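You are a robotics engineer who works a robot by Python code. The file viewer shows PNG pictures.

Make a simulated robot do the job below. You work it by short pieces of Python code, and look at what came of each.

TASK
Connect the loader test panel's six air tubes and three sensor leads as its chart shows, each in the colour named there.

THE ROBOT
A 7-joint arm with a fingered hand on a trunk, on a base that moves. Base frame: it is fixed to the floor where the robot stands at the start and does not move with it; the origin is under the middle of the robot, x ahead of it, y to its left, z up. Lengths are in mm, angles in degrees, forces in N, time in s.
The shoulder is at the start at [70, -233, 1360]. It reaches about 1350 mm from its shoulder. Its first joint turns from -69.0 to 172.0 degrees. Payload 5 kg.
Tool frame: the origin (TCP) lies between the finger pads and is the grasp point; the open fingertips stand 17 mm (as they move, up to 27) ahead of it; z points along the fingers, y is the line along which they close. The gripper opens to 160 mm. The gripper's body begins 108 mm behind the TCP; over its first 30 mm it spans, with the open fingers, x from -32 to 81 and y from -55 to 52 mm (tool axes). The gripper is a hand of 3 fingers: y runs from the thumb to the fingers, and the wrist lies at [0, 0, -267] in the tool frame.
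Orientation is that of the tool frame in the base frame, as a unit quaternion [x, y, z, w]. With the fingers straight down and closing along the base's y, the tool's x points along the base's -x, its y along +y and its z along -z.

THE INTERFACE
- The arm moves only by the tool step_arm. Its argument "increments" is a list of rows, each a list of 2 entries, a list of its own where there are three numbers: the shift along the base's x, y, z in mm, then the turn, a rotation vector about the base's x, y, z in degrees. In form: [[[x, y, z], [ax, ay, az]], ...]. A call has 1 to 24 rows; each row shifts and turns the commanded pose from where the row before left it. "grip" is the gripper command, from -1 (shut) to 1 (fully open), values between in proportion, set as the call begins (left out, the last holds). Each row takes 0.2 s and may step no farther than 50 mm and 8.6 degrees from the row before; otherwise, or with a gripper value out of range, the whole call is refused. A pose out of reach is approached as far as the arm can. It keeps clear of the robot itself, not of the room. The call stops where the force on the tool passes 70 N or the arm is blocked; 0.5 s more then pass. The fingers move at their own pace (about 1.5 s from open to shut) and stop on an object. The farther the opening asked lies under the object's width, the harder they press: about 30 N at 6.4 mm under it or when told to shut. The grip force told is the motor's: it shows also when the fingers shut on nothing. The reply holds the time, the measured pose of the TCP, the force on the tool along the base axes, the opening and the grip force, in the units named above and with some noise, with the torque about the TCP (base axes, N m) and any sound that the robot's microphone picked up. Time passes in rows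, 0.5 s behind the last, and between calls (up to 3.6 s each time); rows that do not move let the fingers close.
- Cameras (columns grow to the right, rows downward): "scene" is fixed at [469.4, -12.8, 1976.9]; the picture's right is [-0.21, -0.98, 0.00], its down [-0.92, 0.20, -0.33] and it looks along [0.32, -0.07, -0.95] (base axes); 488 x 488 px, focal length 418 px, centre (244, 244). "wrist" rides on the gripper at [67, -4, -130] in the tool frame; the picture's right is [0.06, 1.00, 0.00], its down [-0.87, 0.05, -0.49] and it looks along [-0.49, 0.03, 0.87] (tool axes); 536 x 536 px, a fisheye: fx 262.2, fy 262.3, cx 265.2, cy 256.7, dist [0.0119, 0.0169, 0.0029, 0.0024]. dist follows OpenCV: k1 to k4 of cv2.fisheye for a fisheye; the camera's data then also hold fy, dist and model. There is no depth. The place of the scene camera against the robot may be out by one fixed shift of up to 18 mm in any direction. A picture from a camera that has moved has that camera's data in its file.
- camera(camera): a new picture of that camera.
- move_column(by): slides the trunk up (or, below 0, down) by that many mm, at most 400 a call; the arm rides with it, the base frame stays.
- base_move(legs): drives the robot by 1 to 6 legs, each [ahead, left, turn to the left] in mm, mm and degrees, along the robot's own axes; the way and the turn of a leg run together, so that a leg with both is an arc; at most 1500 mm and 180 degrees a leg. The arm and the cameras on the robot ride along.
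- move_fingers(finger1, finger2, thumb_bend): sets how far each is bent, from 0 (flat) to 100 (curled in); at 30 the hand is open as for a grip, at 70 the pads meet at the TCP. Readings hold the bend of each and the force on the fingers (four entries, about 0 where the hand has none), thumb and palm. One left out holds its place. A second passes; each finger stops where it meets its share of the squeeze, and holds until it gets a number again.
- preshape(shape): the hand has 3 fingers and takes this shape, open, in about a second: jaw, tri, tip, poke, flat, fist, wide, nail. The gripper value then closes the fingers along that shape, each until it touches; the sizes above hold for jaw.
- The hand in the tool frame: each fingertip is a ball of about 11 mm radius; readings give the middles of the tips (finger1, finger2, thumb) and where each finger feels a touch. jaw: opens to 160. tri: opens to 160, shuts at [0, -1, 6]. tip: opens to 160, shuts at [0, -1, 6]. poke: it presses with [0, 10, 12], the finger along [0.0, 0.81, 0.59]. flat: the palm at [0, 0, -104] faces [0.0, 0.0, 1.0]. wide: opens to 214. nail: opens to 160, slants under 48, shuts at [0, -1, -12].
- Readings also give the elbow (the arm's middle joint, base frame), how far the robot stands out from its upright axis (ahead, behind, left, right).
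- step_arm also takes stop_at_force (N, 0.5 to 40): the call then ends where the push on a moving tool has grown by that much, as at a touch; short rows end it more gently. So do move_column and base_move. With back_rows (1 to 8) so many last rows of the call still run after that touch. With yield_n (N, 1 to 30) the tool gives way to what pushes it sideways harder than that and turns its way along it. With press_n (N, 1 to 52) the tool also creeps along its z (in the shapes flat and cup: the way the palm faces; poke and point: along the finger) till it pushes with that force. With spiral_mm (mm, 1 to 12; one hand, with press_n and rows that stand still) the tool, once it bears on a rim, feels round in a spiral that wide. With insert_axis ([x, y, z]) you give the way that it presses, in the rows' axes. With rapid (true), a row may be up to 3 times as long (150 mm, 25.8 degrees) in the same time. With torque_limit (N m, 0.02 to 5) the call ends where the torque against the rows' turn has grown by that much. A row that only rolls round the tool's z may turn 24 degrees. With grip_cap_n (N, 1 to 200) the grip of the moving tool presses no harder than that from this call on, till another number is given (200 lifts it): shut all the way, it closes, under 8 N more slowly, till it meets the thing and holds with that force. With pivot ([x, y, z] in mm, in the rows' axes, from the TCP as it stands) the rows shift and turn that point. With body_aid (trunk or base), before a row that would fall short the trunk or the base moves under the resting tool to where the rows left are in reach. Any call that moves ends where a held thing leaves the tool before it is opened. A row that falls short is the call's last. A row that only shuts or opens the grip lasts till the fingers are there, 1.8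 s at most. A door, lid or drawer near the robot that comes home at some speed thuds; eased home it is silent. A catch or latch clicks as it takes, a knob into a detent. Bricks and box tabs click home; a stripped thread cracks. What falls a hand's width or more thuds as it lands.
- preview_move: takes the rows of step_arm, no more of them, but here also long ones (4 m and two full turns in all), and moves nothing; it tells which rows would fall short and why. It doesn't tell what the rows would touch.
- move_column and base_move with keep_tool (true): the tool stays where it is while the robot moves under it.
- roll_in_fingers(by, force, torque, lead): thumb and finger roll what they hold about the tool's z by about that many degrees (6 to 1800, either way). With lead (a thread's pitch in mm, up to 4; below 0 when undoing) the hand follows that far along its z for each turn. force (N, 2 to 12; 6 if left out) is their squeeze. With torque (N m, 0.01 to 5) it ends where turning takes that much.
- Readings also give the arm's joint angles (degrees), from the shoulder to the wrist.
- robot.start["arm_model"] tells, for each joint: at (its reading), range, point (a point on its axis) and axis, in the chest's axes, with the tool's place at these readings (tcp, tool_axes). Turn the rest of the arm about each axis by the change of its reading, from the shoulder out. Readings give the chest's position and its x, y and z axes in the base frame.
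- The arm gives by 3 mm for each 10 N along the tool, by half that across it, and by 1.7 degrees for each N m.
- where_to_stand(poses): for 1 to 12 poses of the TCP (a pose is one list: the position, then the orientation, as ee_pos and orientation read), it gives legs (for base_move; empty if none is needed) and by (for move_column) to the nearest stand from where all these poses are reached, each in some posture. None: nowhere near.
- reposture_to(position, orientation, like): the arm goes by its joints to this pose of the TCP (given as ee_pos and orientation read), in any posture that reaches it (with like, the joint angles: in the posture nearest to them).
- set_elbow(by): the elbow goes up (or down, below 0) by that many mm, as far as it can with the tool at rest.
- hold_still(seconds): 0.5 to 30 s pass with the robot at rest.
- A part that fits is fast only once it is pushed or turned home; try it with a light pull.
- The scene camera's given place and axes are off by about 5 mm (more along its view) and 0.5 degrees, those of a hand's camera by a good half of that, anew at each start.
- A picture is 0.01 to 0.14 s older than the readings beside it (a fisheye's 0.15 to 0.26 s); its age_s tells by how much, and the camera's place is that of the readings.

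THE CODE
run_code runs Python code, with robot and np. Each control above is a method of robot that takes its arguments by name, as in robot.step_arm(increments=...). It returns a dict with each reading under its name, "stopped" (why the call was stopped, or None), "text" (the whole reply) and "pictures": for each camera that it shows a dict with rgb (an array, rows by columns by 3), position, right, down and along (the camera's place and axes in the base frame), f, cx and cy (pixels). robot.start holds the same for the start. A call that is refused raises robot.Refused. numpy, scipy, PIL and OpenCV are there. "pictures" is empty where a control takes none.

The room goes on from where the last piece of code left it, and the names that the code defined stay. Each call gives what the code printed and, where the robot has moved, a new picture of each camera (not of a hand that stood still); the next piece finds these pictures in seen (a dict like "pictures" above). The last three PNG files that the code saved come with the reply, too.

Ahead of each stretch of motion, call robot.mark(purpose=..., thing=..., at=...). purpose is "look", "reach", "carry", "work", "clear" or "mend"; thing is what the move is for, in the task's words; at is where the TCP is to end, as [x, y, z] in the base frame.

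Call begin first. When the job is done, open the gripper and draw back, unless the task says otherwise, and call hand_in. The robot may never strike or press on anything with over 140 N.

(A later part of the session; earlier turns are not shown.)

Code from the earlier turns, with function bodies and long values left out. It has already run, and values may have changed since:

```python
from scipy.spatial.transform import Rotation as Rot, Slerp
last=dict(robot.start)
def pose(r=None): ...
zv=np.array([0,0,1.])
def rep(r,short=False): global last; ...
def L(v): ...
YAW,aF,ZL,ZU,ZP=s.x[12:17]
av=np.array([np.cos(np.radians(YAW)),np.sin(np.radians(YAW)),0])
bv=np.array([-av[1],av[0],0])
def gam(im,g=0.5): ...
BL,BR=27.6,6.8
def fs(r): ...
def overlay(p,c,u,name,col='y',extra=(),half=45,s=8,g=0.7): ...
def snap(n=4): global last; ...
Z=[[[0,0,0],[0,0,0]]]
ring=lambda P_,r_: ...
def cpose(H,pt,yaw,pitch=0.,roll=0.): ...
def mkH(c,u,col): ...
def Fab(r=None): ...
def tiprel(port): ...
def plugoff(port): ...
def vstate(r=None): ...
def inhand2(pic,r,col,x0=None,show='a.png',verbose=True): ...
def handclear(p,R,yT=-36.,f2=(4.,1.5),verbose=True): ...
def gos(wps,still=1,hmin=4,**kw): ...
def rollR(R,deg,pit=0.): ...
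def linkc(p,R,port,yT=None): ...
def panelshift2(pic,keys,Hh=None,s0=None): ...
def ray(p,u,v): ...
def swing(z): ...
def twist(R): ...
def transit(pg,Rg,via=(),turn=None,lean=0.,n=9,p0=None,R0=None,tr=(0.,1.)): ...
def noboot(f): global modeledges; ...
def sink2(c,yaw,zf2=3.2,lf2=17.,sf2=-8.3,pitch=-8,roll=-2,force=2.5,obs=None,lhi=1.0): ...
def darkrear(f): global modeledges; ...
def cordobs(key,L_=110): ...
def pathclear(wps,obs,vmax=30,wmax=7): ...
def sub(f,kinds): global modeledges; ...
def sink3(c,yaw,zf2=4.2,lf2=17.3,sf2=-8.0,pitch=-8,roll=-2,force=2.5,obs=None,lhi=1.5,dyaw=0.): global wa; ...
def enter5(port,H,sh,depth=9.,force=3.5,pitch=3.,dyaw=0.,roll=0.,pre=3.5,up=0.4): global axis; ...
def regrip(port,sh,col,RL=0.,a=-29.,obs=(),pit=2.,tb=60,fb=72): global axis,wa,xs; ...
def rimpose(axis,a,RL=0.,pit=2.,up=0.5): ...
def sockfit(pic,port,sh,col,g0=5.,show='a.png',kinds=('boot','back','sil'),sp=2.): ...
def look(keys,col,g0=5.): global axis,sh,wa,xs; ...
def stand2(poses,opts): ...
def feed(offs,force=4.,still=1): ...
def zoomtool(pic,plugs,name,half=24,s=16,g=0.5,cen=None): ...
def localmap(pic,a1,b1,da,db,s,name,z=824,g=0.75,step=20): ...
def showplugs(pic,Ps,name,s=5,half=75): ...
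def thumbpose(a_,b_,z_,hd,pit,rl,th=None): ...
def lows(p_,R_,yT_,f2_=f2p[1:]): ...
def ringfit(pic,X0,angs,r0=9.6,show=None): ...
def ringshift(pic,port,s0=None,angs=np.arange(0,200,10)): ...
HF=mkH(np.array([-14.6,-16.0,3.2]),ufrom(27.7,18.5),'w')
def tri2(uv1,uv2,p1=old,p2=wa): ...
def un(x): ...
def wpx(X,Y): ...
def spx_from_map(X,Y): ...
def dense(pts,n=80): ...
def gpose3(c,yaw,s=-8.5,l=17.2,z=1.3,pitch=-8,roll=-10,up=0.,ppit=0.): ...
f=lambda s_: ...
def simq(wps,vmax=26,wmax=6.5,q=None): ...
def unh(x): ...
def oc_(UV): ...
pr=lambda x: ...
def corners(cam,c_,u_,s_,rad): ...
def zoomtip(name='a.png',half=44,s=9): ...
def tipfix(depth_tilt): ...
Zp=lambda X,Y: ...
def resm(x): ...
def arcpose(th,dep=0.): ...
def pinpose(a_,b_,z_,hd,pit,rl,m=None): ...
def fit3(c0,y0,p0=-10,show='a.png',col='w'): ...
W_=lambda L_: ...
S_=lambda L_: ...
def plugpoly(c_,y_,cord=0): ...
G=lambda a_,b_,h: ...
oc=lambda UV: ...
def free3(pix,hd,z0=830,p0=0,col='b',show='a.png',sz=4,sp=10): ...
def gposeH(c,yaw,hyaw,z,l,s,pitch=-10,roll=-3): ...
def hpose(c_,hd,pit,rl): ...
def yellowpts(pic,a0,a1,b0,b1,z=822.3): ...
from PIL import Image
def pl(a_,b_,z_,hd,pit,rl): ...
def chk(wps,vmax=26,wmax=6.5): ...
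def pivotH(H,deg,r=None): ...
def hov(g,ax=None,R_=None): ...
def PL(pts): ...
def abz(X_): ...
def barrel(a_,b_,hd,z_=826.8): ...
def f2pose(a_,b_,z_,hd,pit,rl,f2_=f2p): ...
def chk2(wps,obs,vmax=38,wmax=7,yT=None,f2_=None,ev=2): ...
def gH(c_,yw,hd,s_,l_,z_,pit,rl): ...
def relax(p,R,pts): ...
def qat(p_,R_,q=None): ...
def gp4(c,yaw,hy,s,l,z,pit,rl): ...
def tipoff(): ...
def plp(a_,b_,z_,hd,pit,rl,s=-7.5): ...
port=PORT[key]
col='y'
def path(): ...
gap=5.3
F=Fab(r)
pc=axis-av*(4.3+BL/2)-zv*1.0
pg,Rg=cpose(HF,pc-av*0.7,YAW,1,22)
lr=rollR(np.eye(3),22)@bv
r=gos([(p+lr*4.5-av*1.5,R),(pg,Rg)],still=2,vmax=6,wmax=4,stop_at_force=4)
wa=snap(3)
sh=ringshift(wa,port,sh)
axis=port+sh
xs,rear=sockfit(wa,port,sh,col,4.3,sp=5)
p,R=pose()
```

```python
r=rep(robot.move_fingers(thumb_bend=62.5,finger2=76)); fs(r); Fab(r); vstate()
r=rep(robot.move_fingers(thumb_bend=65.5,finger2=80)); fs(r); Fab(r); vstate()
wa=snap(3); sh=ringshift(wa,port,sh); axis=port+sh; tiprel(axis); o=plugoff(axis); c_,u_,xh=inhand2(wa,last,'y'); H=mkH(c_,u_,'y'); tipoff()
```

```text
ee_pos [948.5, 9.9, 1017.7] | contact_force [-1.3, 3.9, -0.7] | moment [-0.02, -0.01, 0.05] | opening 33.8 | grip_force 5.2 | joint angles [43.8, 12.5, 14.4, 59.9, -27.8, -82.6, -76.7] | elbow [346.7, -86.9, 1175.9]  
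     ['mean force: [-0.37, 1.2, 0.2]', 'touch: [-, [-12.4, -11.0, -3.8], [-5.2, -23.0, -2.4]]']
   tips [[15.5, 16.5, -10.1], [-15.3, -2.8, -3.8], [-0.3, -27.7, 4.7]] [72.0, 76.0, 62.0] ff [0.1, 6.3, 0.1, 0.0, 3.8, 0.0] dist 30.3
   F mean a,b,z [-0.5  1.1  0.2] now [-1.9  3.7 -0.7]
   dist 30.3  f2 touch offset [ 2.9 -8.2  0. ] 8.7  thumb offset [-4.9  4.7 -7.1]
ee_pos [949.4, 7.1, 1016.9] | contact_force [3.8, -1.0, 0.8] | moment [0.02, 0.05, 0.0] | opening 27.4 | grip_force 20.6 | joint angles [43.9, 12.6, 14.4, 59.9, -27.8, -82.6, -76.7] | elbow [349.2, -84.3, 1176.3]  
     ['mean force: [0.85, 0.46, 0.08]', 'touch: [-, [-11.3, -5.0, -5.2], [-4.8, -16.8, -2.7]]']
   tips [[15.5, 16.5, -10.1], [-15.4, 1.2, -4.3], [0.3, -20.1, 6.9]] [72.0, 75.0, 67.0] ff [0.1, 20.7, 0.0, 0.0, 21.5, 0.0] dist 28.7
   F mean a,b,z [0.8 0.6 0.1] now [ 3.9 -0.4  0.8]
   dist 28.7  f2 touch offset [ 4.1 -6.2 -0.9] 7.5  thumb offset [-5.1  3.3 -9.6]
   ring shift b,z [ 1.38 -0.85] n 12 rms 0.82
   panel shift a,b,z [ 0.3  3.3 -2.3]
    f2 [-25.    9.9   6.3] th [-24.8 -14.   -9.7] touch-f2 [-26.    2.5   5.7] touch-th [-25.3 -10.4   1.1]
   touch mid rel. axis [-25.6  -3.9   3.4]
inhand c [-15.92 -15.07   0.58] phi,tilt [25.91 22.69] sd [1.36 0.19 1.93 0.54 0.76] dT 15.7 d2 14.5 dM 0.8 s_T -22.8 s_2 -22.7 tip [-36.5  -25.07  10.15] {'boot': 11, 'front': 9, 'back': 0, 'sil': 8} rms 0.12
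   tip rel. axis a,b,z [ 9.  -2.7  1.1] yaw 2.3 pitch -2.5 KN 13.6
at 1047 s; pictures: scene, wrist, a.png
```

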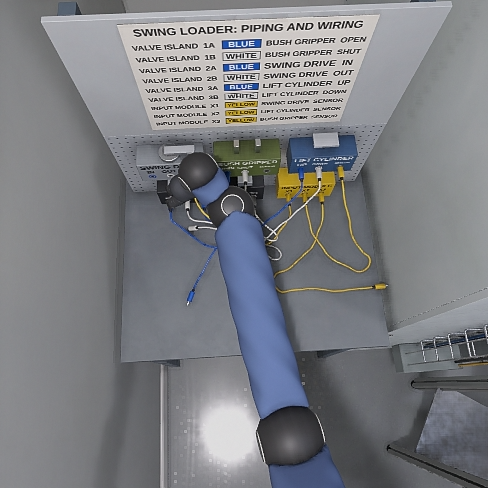

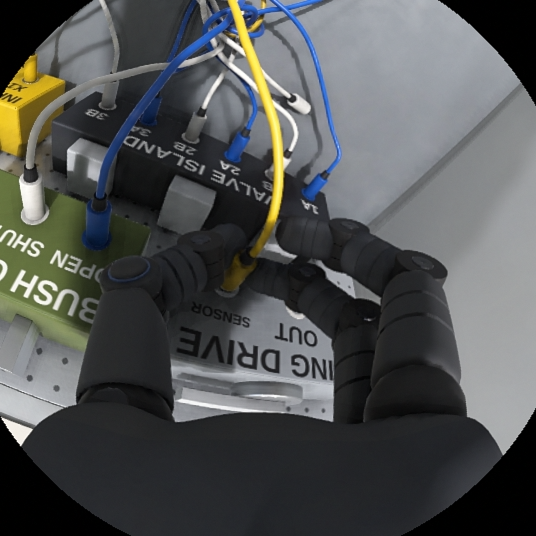

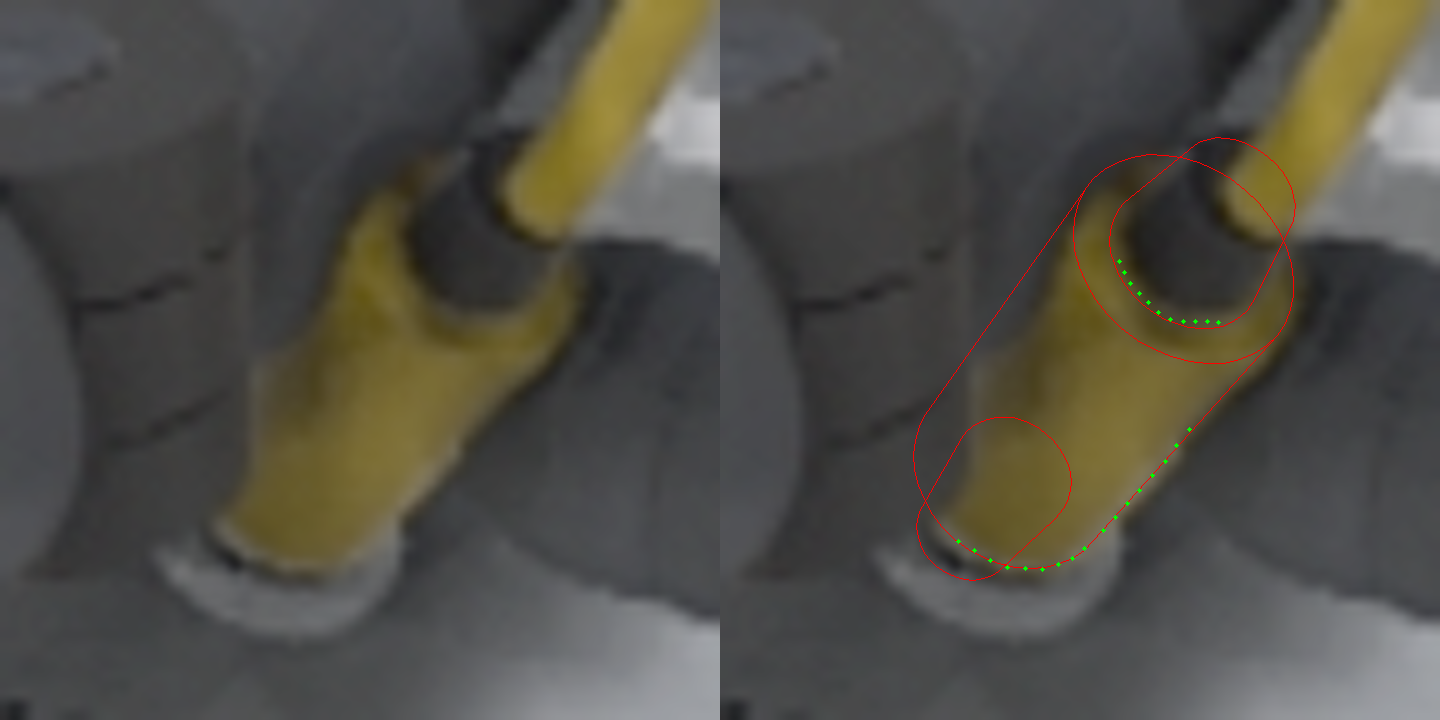

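```python
sh=av*1.2+bv*2.0-zv*1.6; axis=port+sh
robot.mark(purpose='work',thing='yellow sensor plug in SWING DRIVE SENSOR: press home',at=L(pose()[0]+av*6))
r=feed([(10*t,0.6*min(1,3*t)-1.0*t*t,-0.9*min(1,3*t)+0.3*t*t,0) for t in np.linspace(1/6,1,6)],force=22,still=2)
print([l for l in r['text'].split('\n') if 'heard' in l])
wa=snap(3); tiprel(axis); overlay(wa,axis-av*(BL/2),av,'a.png',col,extra=[ring(axis,9.6)])
```

```text
hand clear {'f1': 38.2, 'f2': 3.3, 'th': -0.4, 'body': 29.9}
   link 5.5
ee_pos [956.3, 9.7, 1016.0] | contact_force [-8.1, 6.8, 0.5] | moment [-0.02, -0.07, -0.01] | opening 29.6 | grip_force 13.7 | joint angles [44.9, 13.1, 13.7, 57.6, -27.5, -81.5, -76.8] | elbow [353.6, -85.6, 1185.3]  
     ['mean force: [-7.66, 6.74, -0.04]', 'touch: [-, [-11.4, -9.5, -6.5], [-4.8, -19.0, -2.6]]', "joints allow a turn about the tool's z of: [360.0, -220.0]"]
   tips [[15.5, 16.5, -10.1], [-15.0, -2.9, -6.7], [0.1, -23.4, 4.3]] [72.0, 77.0, 41.0] ff [0.0, 15.4, 0.0, 0.0, 11.1, 0.0] dist 27.7
   F mean a,b,z [-8.6  5.5 -0. ] now [-9.   5.5  0.5]
   dist 27.7  f2 touch offset [ 3.6 -6.6  0.2] 7.5  thumb offset [-4.9  4.4 -6.9]
[]
    f2 [-19.2  10.8   5.1] th [-18.9 -12.2 -10.4] touch-f2 [-19.2   3.4   3.7] touch-th [-19.1  -7.2  -2.2]
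at 1049 s; pictures: scene, wrist, a.png
```

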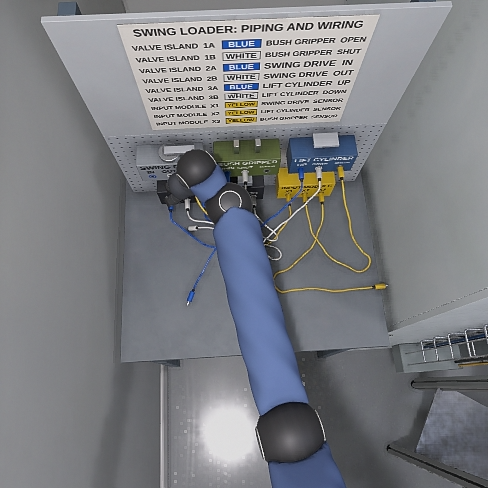

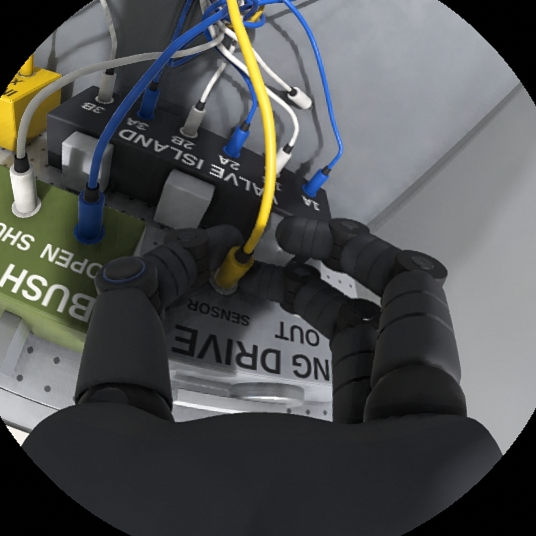

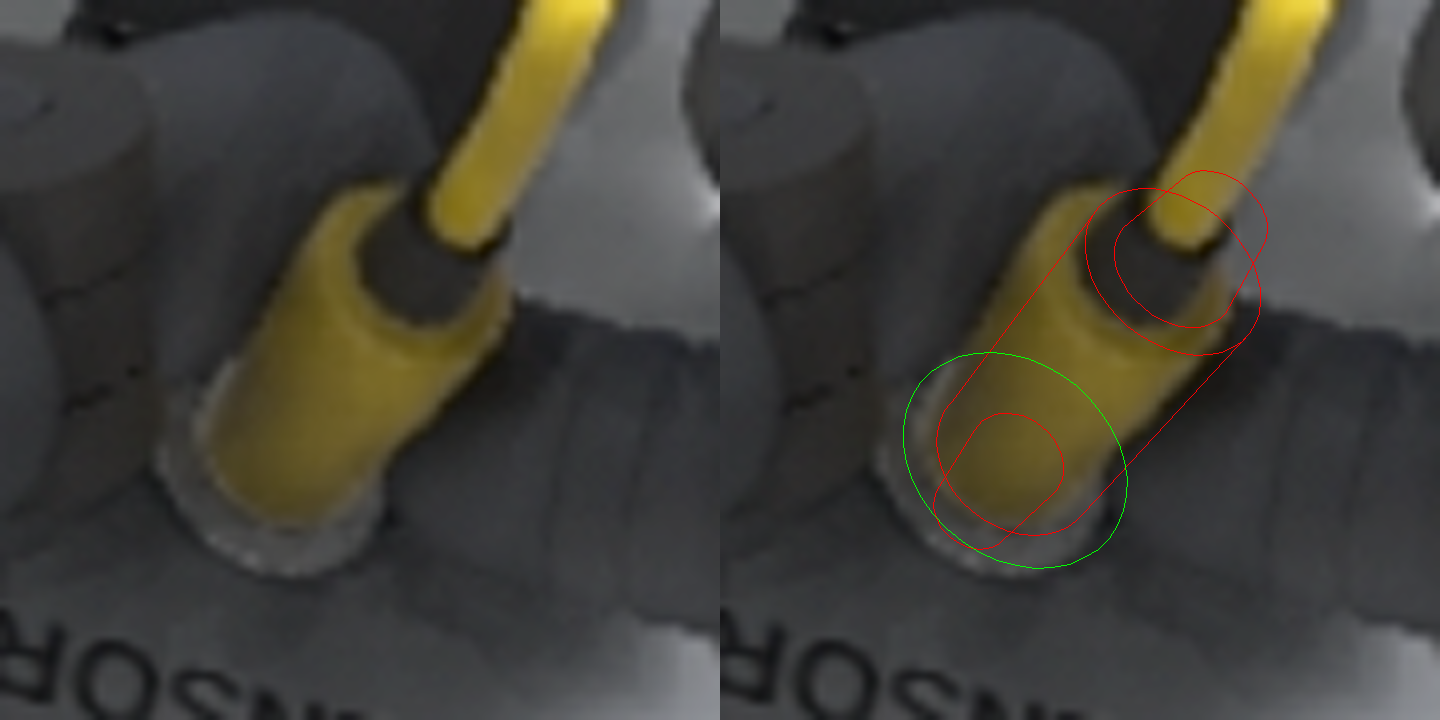

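```python
wa=snap(5); sh=ringshift(wa,port,av*1.6+bv*0.8-zv*1.2); sh=ringshift(wa,port,sh); axis=port+sh
xs,rear=sockfit(wa,port,sh,col,1.5,sp=4); tiprel(axis); print(handclear(*pose(),-23.4,(-2.9,-6.7)))
p,R=pose(); M=np.array(last['moment']); Fv=np.array(last['mean force']); print(M,Fv)
```

```text
ring shift b,z [-0.97  0.46] n 14 rms 0.25
   panel shift a,b,z [ 2. -0. -1.]
   ring shift b,z [-0.01  0.03] n 14 rms 0.24
   panel shift a,b,z [ 2. -0. -1.]
   sockfit gap 4.5 yaw 3.6 pitch -6.5 db -0.1 dz -0.0 sd [2.5 1.3 2.5] {'boot': 11, 'front': 0, 'back': 1, 'sil': 4} rms 0.11
    f2 [-20.   12.8   4.5] th [-19.7 -10.1 -11. ] touch-f2 [-20.    5.5   3.1] touch-th [-19.9  -5.2  -2.8]
   hand clear {'f1': 42.2, 'f2': 6.3, 'th': 2.4, 'body': 31.9}
2.4
[-0.02 -0.07 -0.01] [-7.66  6.74 -0.04]
at 1049 s; pictures: a.png
```

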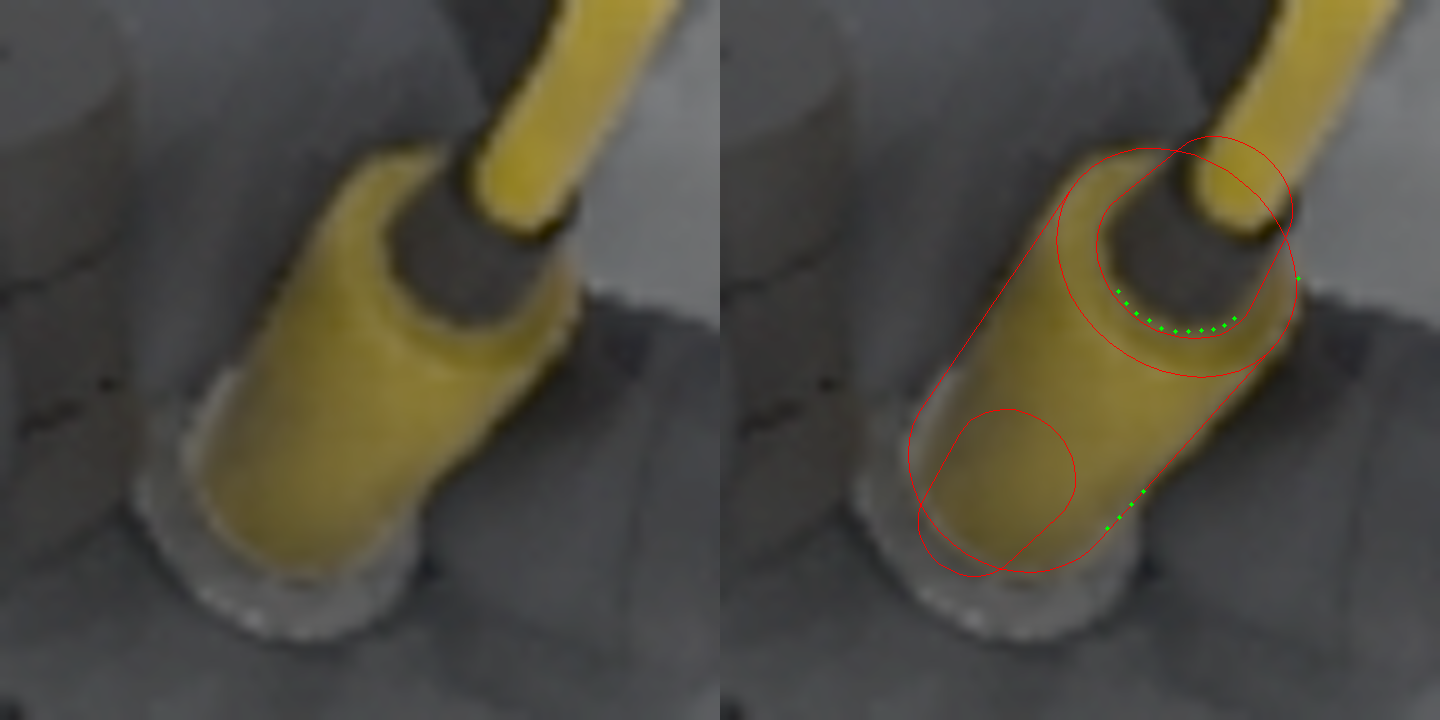

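```python
r=rep(robot.step_arm(increments=[[L(bv*1.2-zv*0.3),[0,0,0]],[L(bv*1.0-zv*0.4+av*0.6),[0,0,0]],[L(av*1.2),[0,0,0]],[L(av*1.0),[0,0,0]]]+Z*3)); fs(r); F=Fab(r); vstate()
print([l for l in r['text'].split('\n') if 'heard' in l])
wa=snap(4); sh=ringshift(wa,port,sh); axis=port+sh
xs,rear=sockfit(wa,port,sh,col,1.5,sp=3); tiprel(axis); print(handclear(*pose(),-23.4,(-2.9,-6.7)))
```

```text
ee_pos [958.1, 11.5, 1014.9] | contact_force [-10.7, 3.8, 0.4] | moment [-0.02, -0.07, -0.11] | opening 29.2 | grip_force 13.2 | joint angles [45.2, 13.2, 13.2, 56.8, -27.1, -81.0, -76.7] | elbow [357.5, -82.3, 1188.2]  
     ['mean force: [-11.48, 4.13, -0.1]', 'touch: [-, [-12.9, -11.1, -8.5], [-5.7, -20.6, -4.8]]', "joints allow a turn about the tool's z of: [360.0, -220.0]"]
   tips [[15.5, 16.5, -10.1], [-15.3, -4.5, -7.8], [-0.1, -22.6, 3.8]] [72.0, 78.0, 40.0] ff [0.0, 13.3, 0.0, 0.0, 12.6, 0.1] dist 26.3
   F mean a,b,z [-12.    2.4  -0.1] now [-11.1   2.2   0.4]
   dist 26.3  f2 touch offset [ 2.4 -6.6 -0.7] 7.1  thumb offset [-5.6  2.  -8.6]
[]
   ring shift b,z [ 0.08 -0.19] n 11 rms 0.22
   panel shift a,b,z [ 1.9  0.  -1.1]
   sockfit gap -0.4 yaw 0.4 pitch -1.1 db -0.0 dz -0.0 sd [1.6 1.2 2.2] {'boot': 9, 'front': 0, 'back': 1, 'sil': 2} rms 0.10
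    f2 [-16.2  13.4   3.5] th [-17.   -7.4 -12.6] touch-f2 [-15.6   6.4   3.4] touch-th [-16.1  -4.6  -2.6]
   hand clear {'f1': 39.1, 'f2': 3.2, 'th': -0.5, 'body': 28.2}
-0.5
at 1051 s; pictures: scene, wrist, a.png
```

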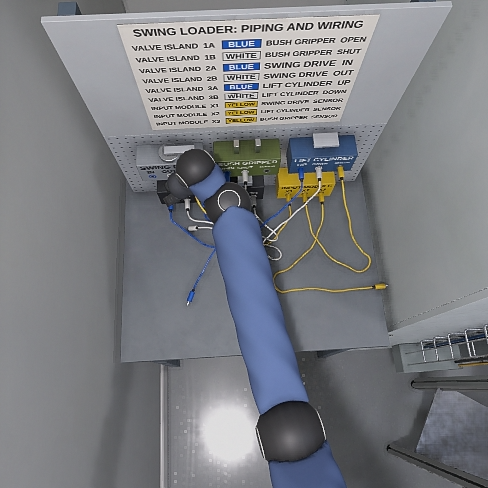

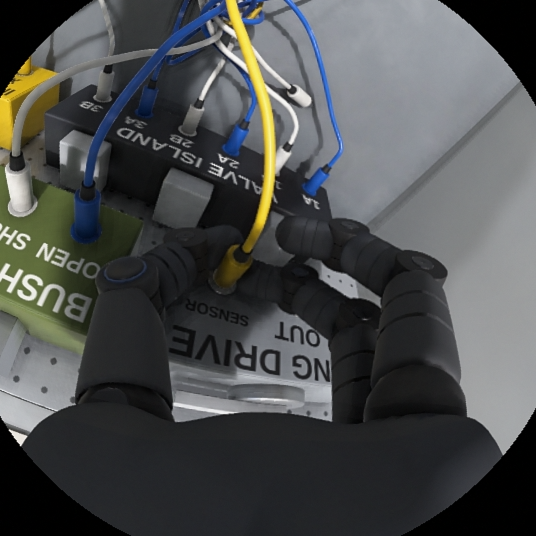

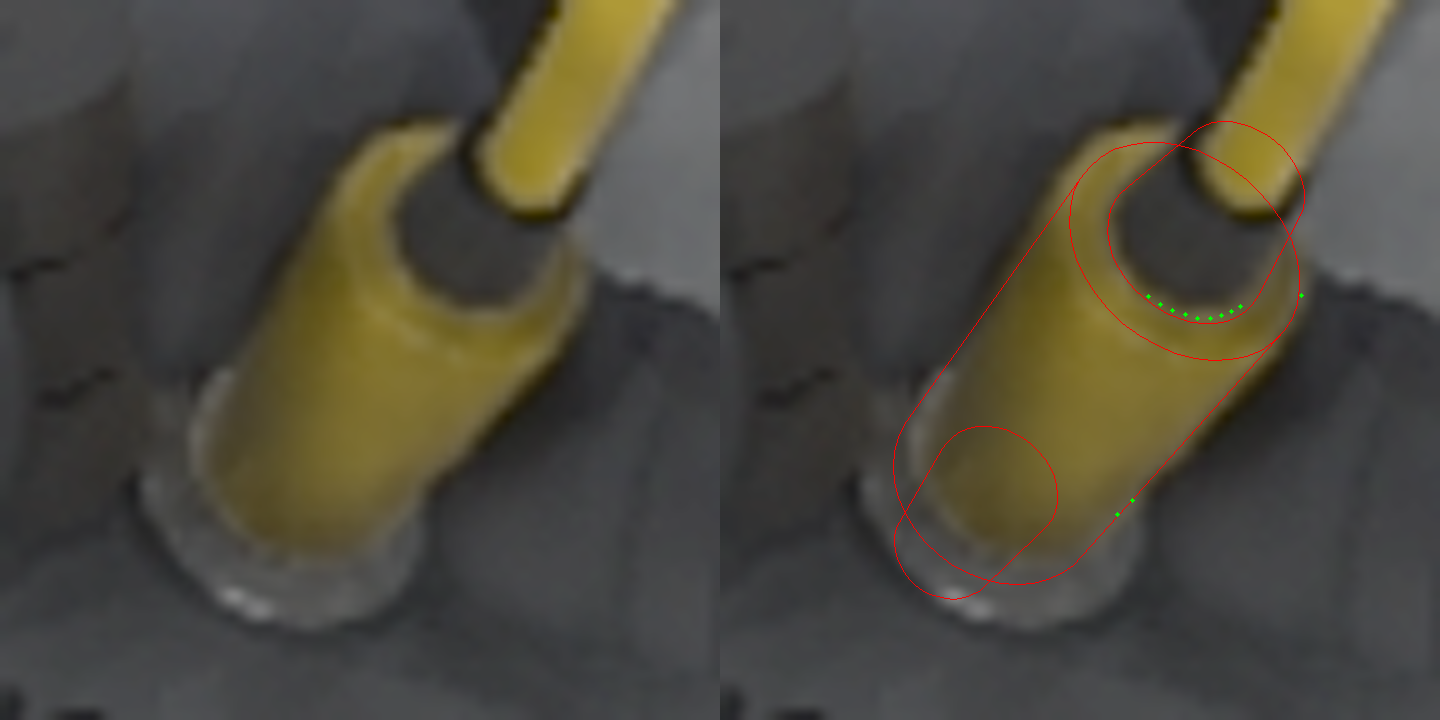

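```python
robot.mark(purpose='mend',thing='yellow sensor plug in SWING DRIVE SENSOR: grip behind its shoulder',at=L(pose()[0]-av*20))
r=rep(robot.step_arm(increments=[[L(-av*1.7+bv*0.3),[0,0,0]]]*2+Z*2)); F=Fab(r)
r=rep(robot.move_fingers(finger2=71.5)); fs(r); Fab(r)
wa=snap(4); sh=ringshift(wa,port,sh); axis=port+sh
xs,rear=sockfit(wa,port,sh,col,3.5,sp=3); tiprel(axis)
```

```text
ee_pos [958.1, 12.5, 1015.4] | contact_force [-3.5, 3.7, -0.8] | moment [0.03, 0.03, 0.01] | opening 29.8 | grip_force 12.7 | joint angles [45.0, 13.0, 13.5, 57.4, -27.4, -81.4, -76.7] | elbow [355.5, -85.3, 1186.4]  
     ['mean force: [-3.49, 3.26, -0.73]', 'touch: [-, [-12.1, -12.0, -8.1], [-5.2, -22.3, -3.9]]', "joints allow a turn about the tool's z of: [360.0, -220.0]"]
   F mean a,b,z [-3.9  2.7 -0.7] now [-4.   3.1 -0.8]
ee_pos [958.7, 9.2, 1018.3] | contact_force [-1.5, -2.1, -1.2] | moment [0.03, -0.02, -0.07] | opening 31.7 | grip_force 1.2 | joint angles [45.2, 13.0, 13.8, 57.3, -27.4, -81.6, -76.7] | elbow [361.8, -85.5, 1185.2]  
     ['mean force: [-1.94, -0.21, -1.76]', 'touch: [-, -, [-6.6, -18.1, -1.4]]']
   tips [[15.5, 16.5, -10.1], [-15.2, 10.0, 2.9], [0.2, -24.4, 5.1]] [72.0, 71.0, 64.0] ff [0.0, 0.0, 0.0, 0.1, 2.7, 0.1] dist 37.8
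   F mean a,b,z [-1.9 -0.5 -1.8] now [-1.2 -2.3 -1.2]
   ring shift b,z [ 0.82 -0.15] n 14 rms 0.19
   panel shift a,b,z [ 1.7  0.7 -1.1]
   sockfit gap 4.4 yaw 0.1 pitch -4.5 db 0.2 dz 0.2 sd [1.  0.7 1.2] {'boot': 17, 'front': 0, 'back': 4, 'sil': 13} rms 0.16
    f2 [-19.5  25.3  -2.3] th [-16.6 -11.6  -9.7] touch-th [-15.8  -4.2  -1.2]
at 1053 s; pictures: scene, wrist, a.png
```

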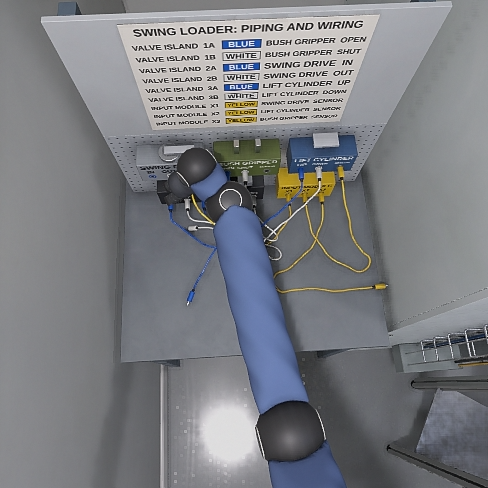

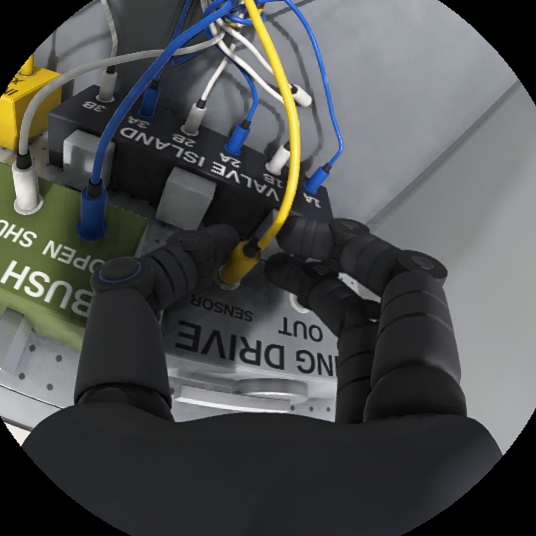

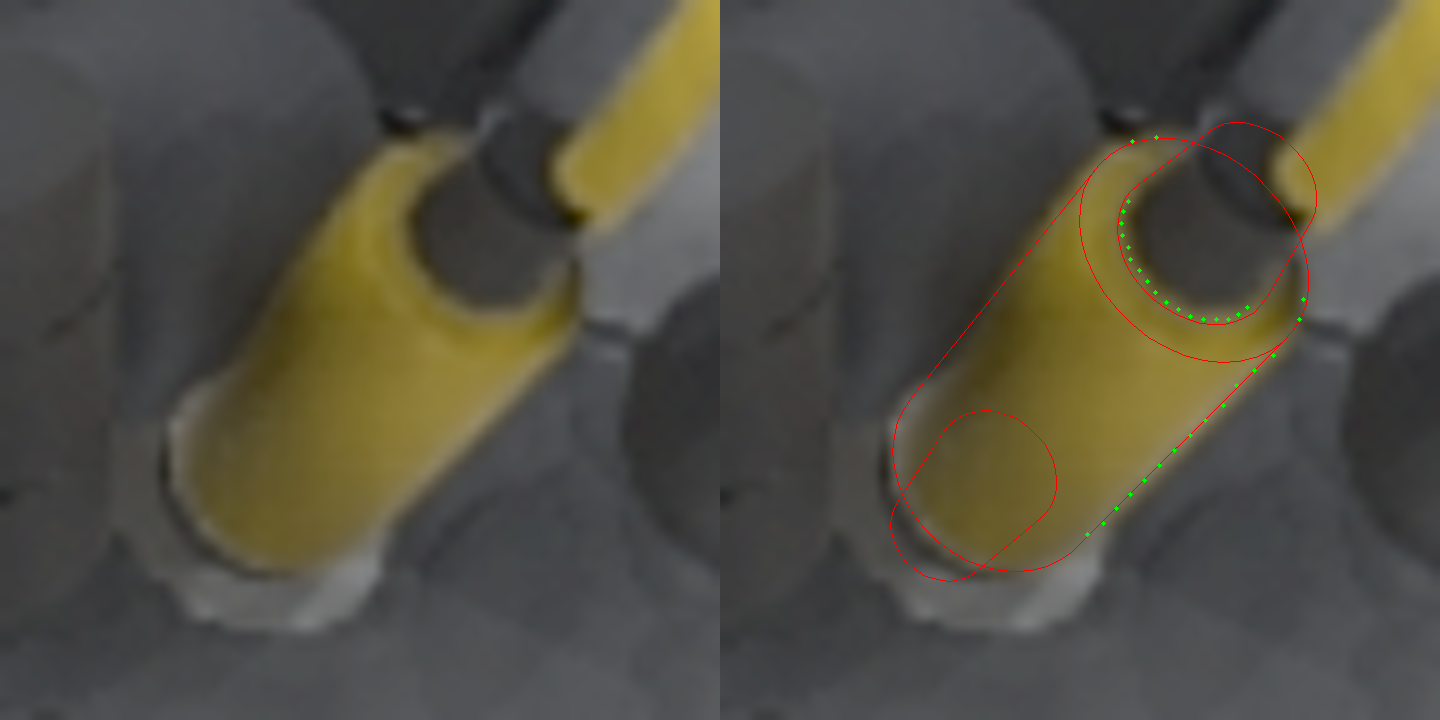

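```python
r=rep(robot.move_fingers(thumb_bend=61.5)); fs(r); Fab(r)
p,R=pose(); rearw=axis-av*(4.4+BL)-zv*0.6
Rg=cpose(HF,rearw,YAW,0,22)[1]; pg=rearw-Rg@np.array([-12,-16.9,2.45]); d=pg-p; print(np.round([d@av,d@bv,d[2]],1))
r=gos([(p-lr*2.2-av*2,R),(p-lr*2.2-av*12+(d-av*(d@av))*0.3,R),(pg,Rg)],still=2,vmax=8,wmax=4,hmin=-3); fs(r); Fab(r)
wa=snap(4); sh=ringshift(wa,port,sh); axis=port+sh; xs,rear=sockfit(wa,port,sh,col,4.3,sp=5); tiprel(axis); p,R=pose(); print('rear in tool',R.T@(rear-p))
```

```text
ee_pos [958.6, 9.5, 1018.6] | contact_force [-2.5, -0.5, 0.9] | moment [-0.02, 0.04, -0.04] | opening 37.3 | grip_force 1.2 | joint angles [45.3, 13.1, 13.6, 57.2, -27.3, -81.6, -76.6] | elbow [356.8, -86.2, 1189.1]  
     ['mean force: [-2.71, -0.11, -0.22]', 'touch: [-, -, [-6.6, -34.8, 20.8]]']
   tips [[15.5, 16.5, -10.1], [-15.4, 9.6, 3.5], [-0.3, -31.1, 7.2]] [72.0, 71.0, 62.0] ff [0.0, 0.0, 0.0, 0.1, 2.1, 0.0] dist 43.6
   F mean a,b,z [-2.7 -0.5 -0.2] now [-2.4 -0.9  0.9]
[-21.2  -0.    1.5]
sim end q [ 44.  12.  16.  60. -29. -84. -77.] min margin 31 min clear 48 rows 5
   hand clear start -1 min 1 end 19
ee_pos [936.5, 12.1, 1019.5] | contact_force [0.5, 0.1, 0.1] | moment [-0.01, -0.02, 0.0] | opening 36.8 | grip_force 0.0 | joint angles [43.3, 11.6, 15.8, 61.5, -28.9, -84.6, -76.2] | elbow [343.0, -79.6, 1167.9]  
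     ['mean force: [-0.13, 0.13, -0.26]', "joints allow a turn about the tool's z of: [360.0, -220.0]"]
   tips [[15.5, 16.5, -10.1], [-15.0, 7.9, 5.4], [0.0, -30.1, 6.7]] [72.0, 71.0, 63.0] ff [0.0, 0.0, 0.0, 0.1, 0.0, 0.0] dist 40.9
   F mean a,b,z [-0.1  0.1 -0.3] now [0.5 0.2 0.1]
   ring shift b,z [ 0.11 -0.42] n 11 rms 0.40
   panel shift a,b,z [ 1.5  0.8 -1.4]
   sockfit gap 6.0 yaw -2.1 pitch -5.2 db 0.2 dz 0.1 sd [1.9 1.2 1.9] {'boot': 11, 'front': 0, 'back': 0, 'sil': 25} rms 0.16
    f2 [-39.1  23.7  -3.6] th [-34.5 -16.4 -10. ]
rear in tool [-13.08 -14.49  -2.68]
at 1056 s; pictures: scene, wrist, a.png
```

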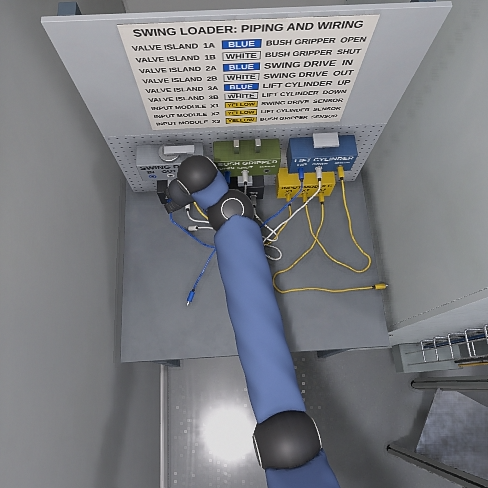

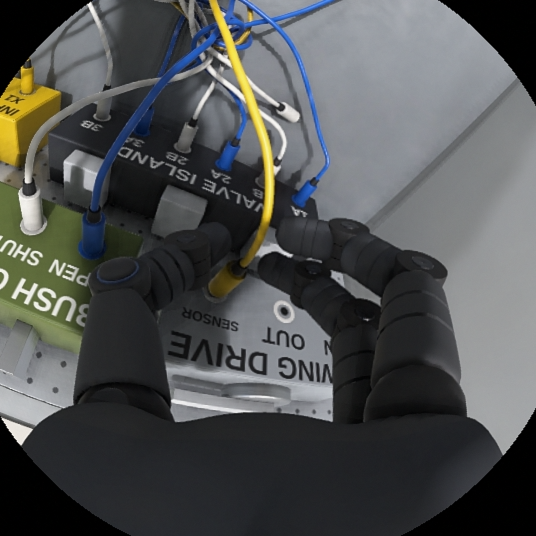

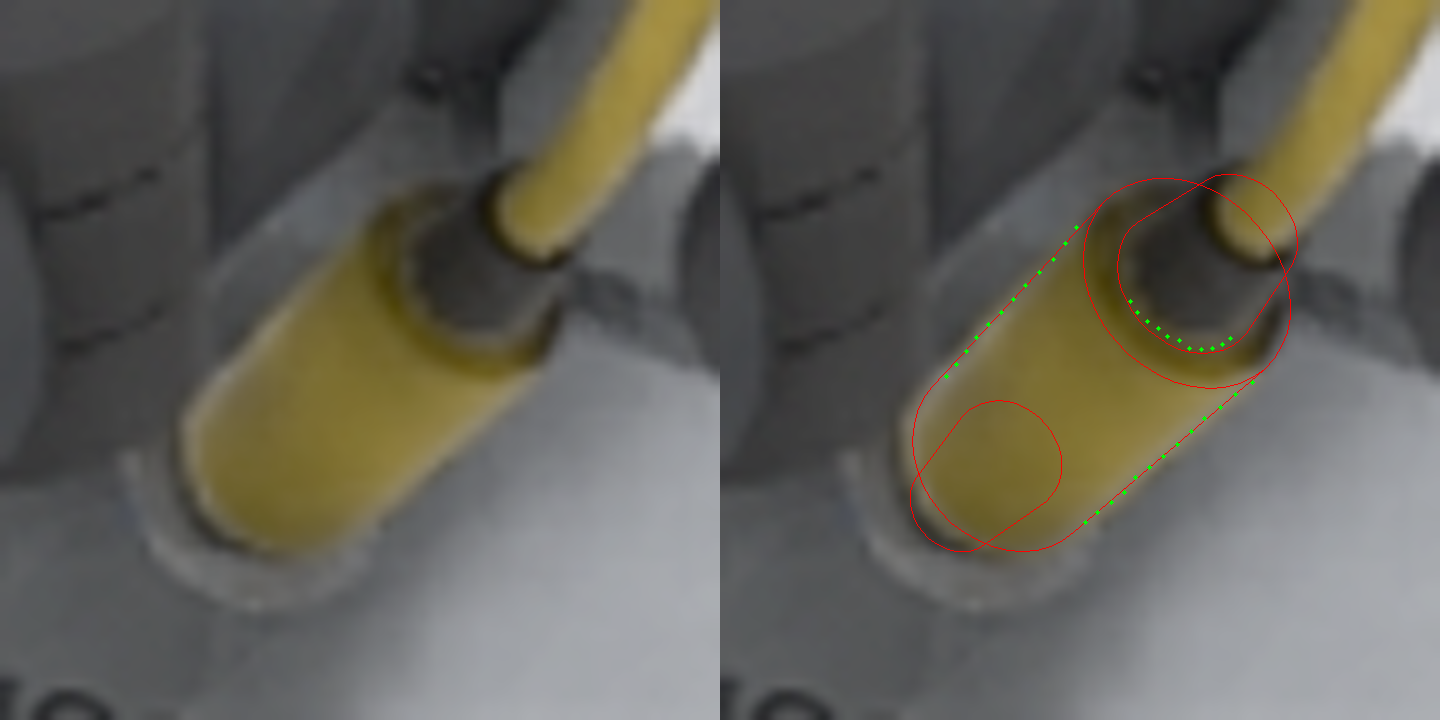

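```python
ur=rollR(np.eye(3),22)@zv
r=rep(robot.step_arm(increments=[[L(ur*3.0+lr*1.0-av*0.5),[0,0,0]]]+Z))
r=rep(robot.move_fingers(thumb_bend=63,finger2=75.5)); fs(r); Fab(r); vstate()
wa=snap(3); tiprel(axis)
r=rep(robot.move_fingers(thumb_bend=66,finger2=80)); fs(r); Fab(r); vstate()
wa=snap(3); tiprel(axis); o=plugoff(axis)
Image.fromarray(gam(wa['rgb'][200:330,170:300],0.6)).resize((910,910),Image.BICUBIC).save('b.png')
```

```text
ee_pos [936.7, 12.7, 1023.4] | contact_force [-0.2, -0.2, 0.0] | moment [-0.02, -0.01, -0.03] | opening 36.8 | grip_force 0.1 | joint angles [43.3, 11.6, 16.0, 61.7, -29.0, -84.9, -76.2] | elbow [342.8, -76.3, 1171.3]  
     ["joints allow a turn about the tool's z of: [360.0, -220.0]"]
ee_pos [935.9, 11.4, 1021.8] | contact_force [-0.9, 0.9, -0.1] | moment [0.05, 0.04, 0.03] | opening 32.2 | grip_force 2.1 | joint angles [43.3, 11.6, 16.0, 61.7, -29.0, -84.9, -76.2] | elbow [342.8, -76.3, 1171.3]  
     ['mean force: [-0.34, 0.21, 0.11]', 'touch: [-, [-15.9, -10.1, -0.7], [-9.4, -20.8, 2.2]]']
   tips [[15.5, 16.5, -10.1], [-14.8, 0.1, -2.2], [0.6, -26.3, 4.4]] [72.0, 76.0, 62.0] ff [0.0, 2.3, 0.1, 0.1, 2.0, 0.0] dist 31.3
   F mean a,b,z [-0.4  0.2  0.1] now [-1.   0.8 -0.1]
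   dist 31.3  f2 touch offset [ -1.1 -10.2   1.5] 10.4  thumb offset [-10.    5.5  -2.2]
    f2 [-38.3  16.2   6.2] th [-37.4 -12.8  -5.4] touch-f2 [-32.4   7.8   5.2] touch-th [-32.2  -4.1   0.2]
ee_pos [936.6, 12.5, 1020.4] | contact_force [-3.4, 1.0, 0.0] | moment [0.01, -0.01, 0.05] | opening 24.6 | grip_force 10.7 | joint angles [43.3, 11.5, 16.0, 61.7, -29.0, -84.9, -76.2] | elbow [342.8, -76.3, 1171.3]  
     ['mean force: [-3.14, 1.17, -0.05]', 'touch: [-, [-14.8, -9.7, -3.4], [-6.6, -15.2, -3.7]]']
   tips [[15.5, 16.5, -10.1], [-15.0, -2.8, -4.9], [0.3, -17.3, 6.0]] [72.0, 77.0, 68.0] ff [0.0, 11.1, 0.0, 0.0, 9.7, 0.1] dist 23.7
   F mean a,b,z [-3.3  0.7 -0. ] now [-3.5  0.5  0. ]
   dist 23.7  f2 touch offset [ 0.2 -6.9  1.5] 7.1  thumb offset [-6.9  2.1 -9.7]
    f2 [-38.8  11.9   8.3] th [-41.7  -5.7  -7.3] touch-f2 [-35.4   5.9   6.8] touch-th [-39.9  -2.5   4.2]
   touch mid rel. axis [-37.7   1.7   5.5]
at 1058 s; pictures: scene, wrist, b.png
```

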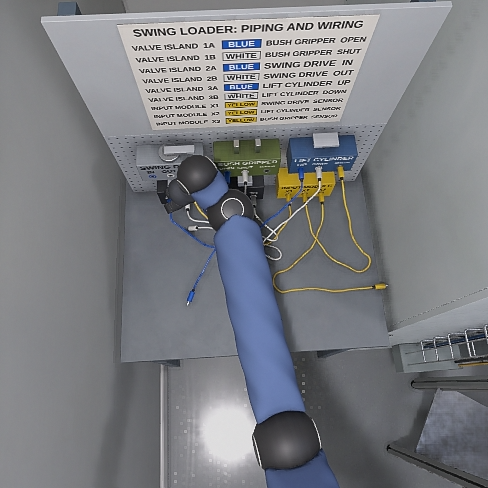

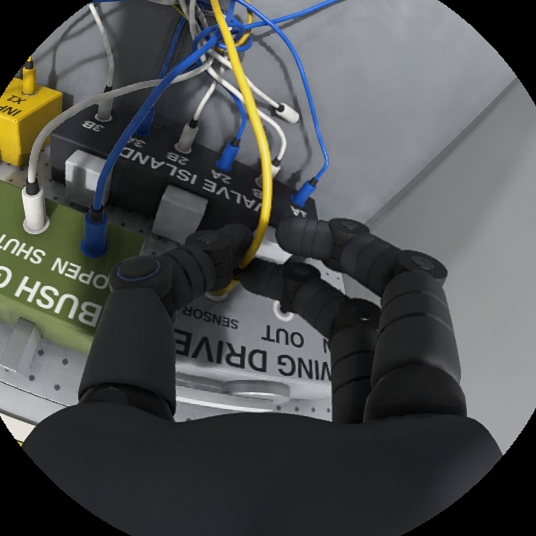

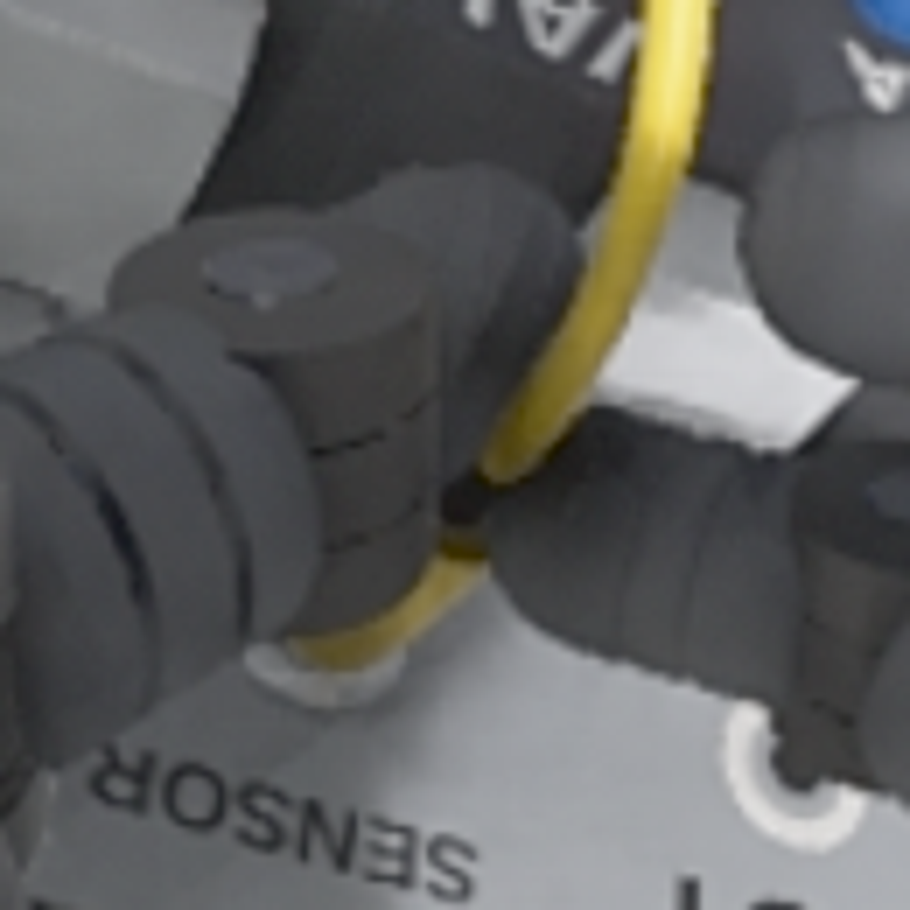

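```python
robot.mark(purpose='work',thing='yellow sensor plug in SWING DRIVE SENSOR: press home',at=L(pose()[0]+av*7))
r=feed([(0.8,-0.6,-2.0,0),(1.8,-1.2,-3.8,0),(3.5,-1.6,-4.2,0),(5.5,-2.0,-4.1,0),(7.5,-2.4,-4.0,0),(9.5,-2.8,-3.8,0)],force=24,still=2)
print([l for l in r['text'].split('\n') if 'heard' in l])
wa=snap(3); tiprel(axis); o=plugoff(axis)
Image.fromarray(gam(wa['rgb'][200:330,170:300],0.6)).resize((910,910),Image.BICUBIC).save('b.png')
```

```text
hand clear {'f1': 52.6, 'f2': 16.2, 'th': 13.9, 'body': 40.3}
   link 20.0
ee_pos [946.0, 9.2, 1015.2] | contact_force [-3.0, 4.8, 1.0] | moment [0.02, -0.02, 0.05] | opening 26.7 | grip_force 12.1 | joint angles [44.1, 12.3, 15.2, 59.3, -28.7, -83.3, -76.3] | elbow [347.6, -87.1, 1175.9]  
     ['mean force: [-4.41, 5.76, 0.25]', 'touch: [-, [-13.0, -8.6, -7.5], [-4.4, -17.2, -5.3]]', "joints allow a turn about the tool's z of: [360.0, -220.0]"]
   tips [[15.5, 16.5, -10.1], [-15.1, -2.0, -5.2], [0.2, -21.3, 1.7]] [72.0, 77.0, 65.0] ff [0.0, 12.7, 0.0, 0.0, 11.3, 0.1] dist 25.6
   F mean a,b,z [-5.2  5.1  0.2] now [-3.7  4.3  1. ]
   dist 25.6  f2 touch offset [ 2.1 -6.6 -2.3] 7.3  thumb offset [-4.6  4.1 -7. ]
[]
    f2 [-29.7  11.8   2.4] th [-31.8 -10.7  -9.5] touch-f2 [-29.3   4.7   3.8] touch-th [-32.   -6.3  -1.3]
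   touch mid rel. axis [-30.7  -0.8   1.2]
at 1060 s; pictures: scene, wrist, b.png
```

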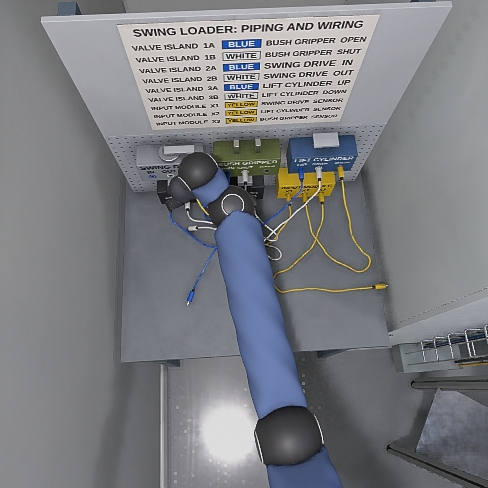

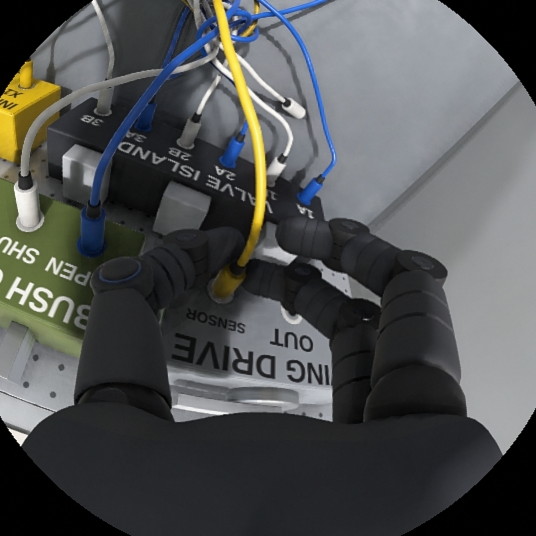

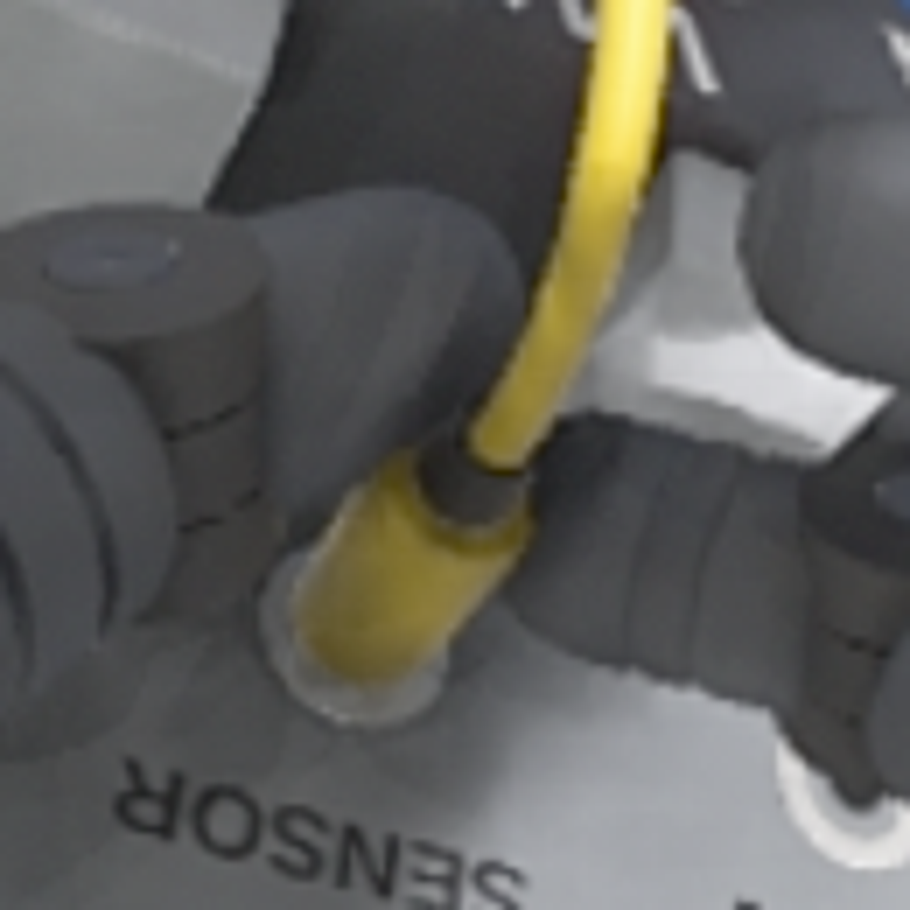

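```python
robot.mark(purpose='mend',thing='yellow sensor plug in SWING DRIVE SENSOR: grip behind its shoulder',at=L(pose()[0]-av*8+zv*4))
r=rep(robot.step_arm(increments=[[L(-av*1.2+bv*1.8),[0,0,0]]]+Z*2)); F=Fab(r)
r=rep(robot.move_fingers(thumb_bend=61,finger2=72)); fs(r); Fab(r)
wa=snap(5); sh=ringshift(wa,port,sh); axis=port+sh; xs,rear=sockfit(wa,port,sh,col,4.3,sp=5); tiprel(axis); p,R=pose(); print('rear in tool',R.T@(rear-p))
```

```text
ee_pos [946.0, 10.6, 1013.9] | contact_force [-0.8, 2.5, -0.1] | moment [0.05, 0.06, 0.0] | opening 26.9 | grip_force 12.1 | joint angles [44.1, 12.2, 15.2, 59.5, -28.7, -83.5, -76.3] | elbow [349.5, -82.1, 1177.4]  
     ['mean force: [-0.05, 2.65, -0.08]', 'touch: [-, [-12.1, -9.7, -8.1], [-5.2, -18.9, -6.4]]', "joints allow a turn about the tool's z of: [360.0, -220.0]"]
   F mean a,b,z [-0.4  2.6 -0.1] now [-1.2  2.4 -0.1]
ee_pos [944.8, 10.9, 1017.5] | contact_force [-0.4, 0.3, 0.3] | moment [-0.03, -0.02, 0.01] | opening 33.1 | grip_force 0.0 | joint angles [44.2, 12.2, 15.2, 59.5, -28.6, -83.5, -76.2] | elbow [349.5, -82.1, 1177.4]  
     ['mean force: [-0.22, -0.04, -0.11]']
   tips [[15.5, 16.5, -10.1], [-14.9, 5.5, 4.0], [0.1, -26.5, 8.2]] [72.0, 72.0, 66.0] ff [0.1, 0.1, 0.1, 0.0, 0.1, 0.1] dist 35.6
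   F mean a,b,z [-0.2 -0.1 -0.1] now [-0.4  0.2  0.3]
   ring shift b,z [ 1.86 -0.62] n 15 rms 0.17
   panel shift a,b,z [ 0.9  2.4 -1.6]
   sockfit gap 5.7 yaw -3.9 pitch -1.5 db 0.1 dz 0.0 sd [1.1 0.8 1.4] {'boot': 17, 'front': 0, 'back': 3, 'sil': 18} rms 0.21
    f2 [-30.4  20.   -3.4] th [-27.6 -14.2 -12.6]
rear in tool [-6.93 -9.01 -3.63]
at 1062 s; pictures: scene, wrist, a.png
```

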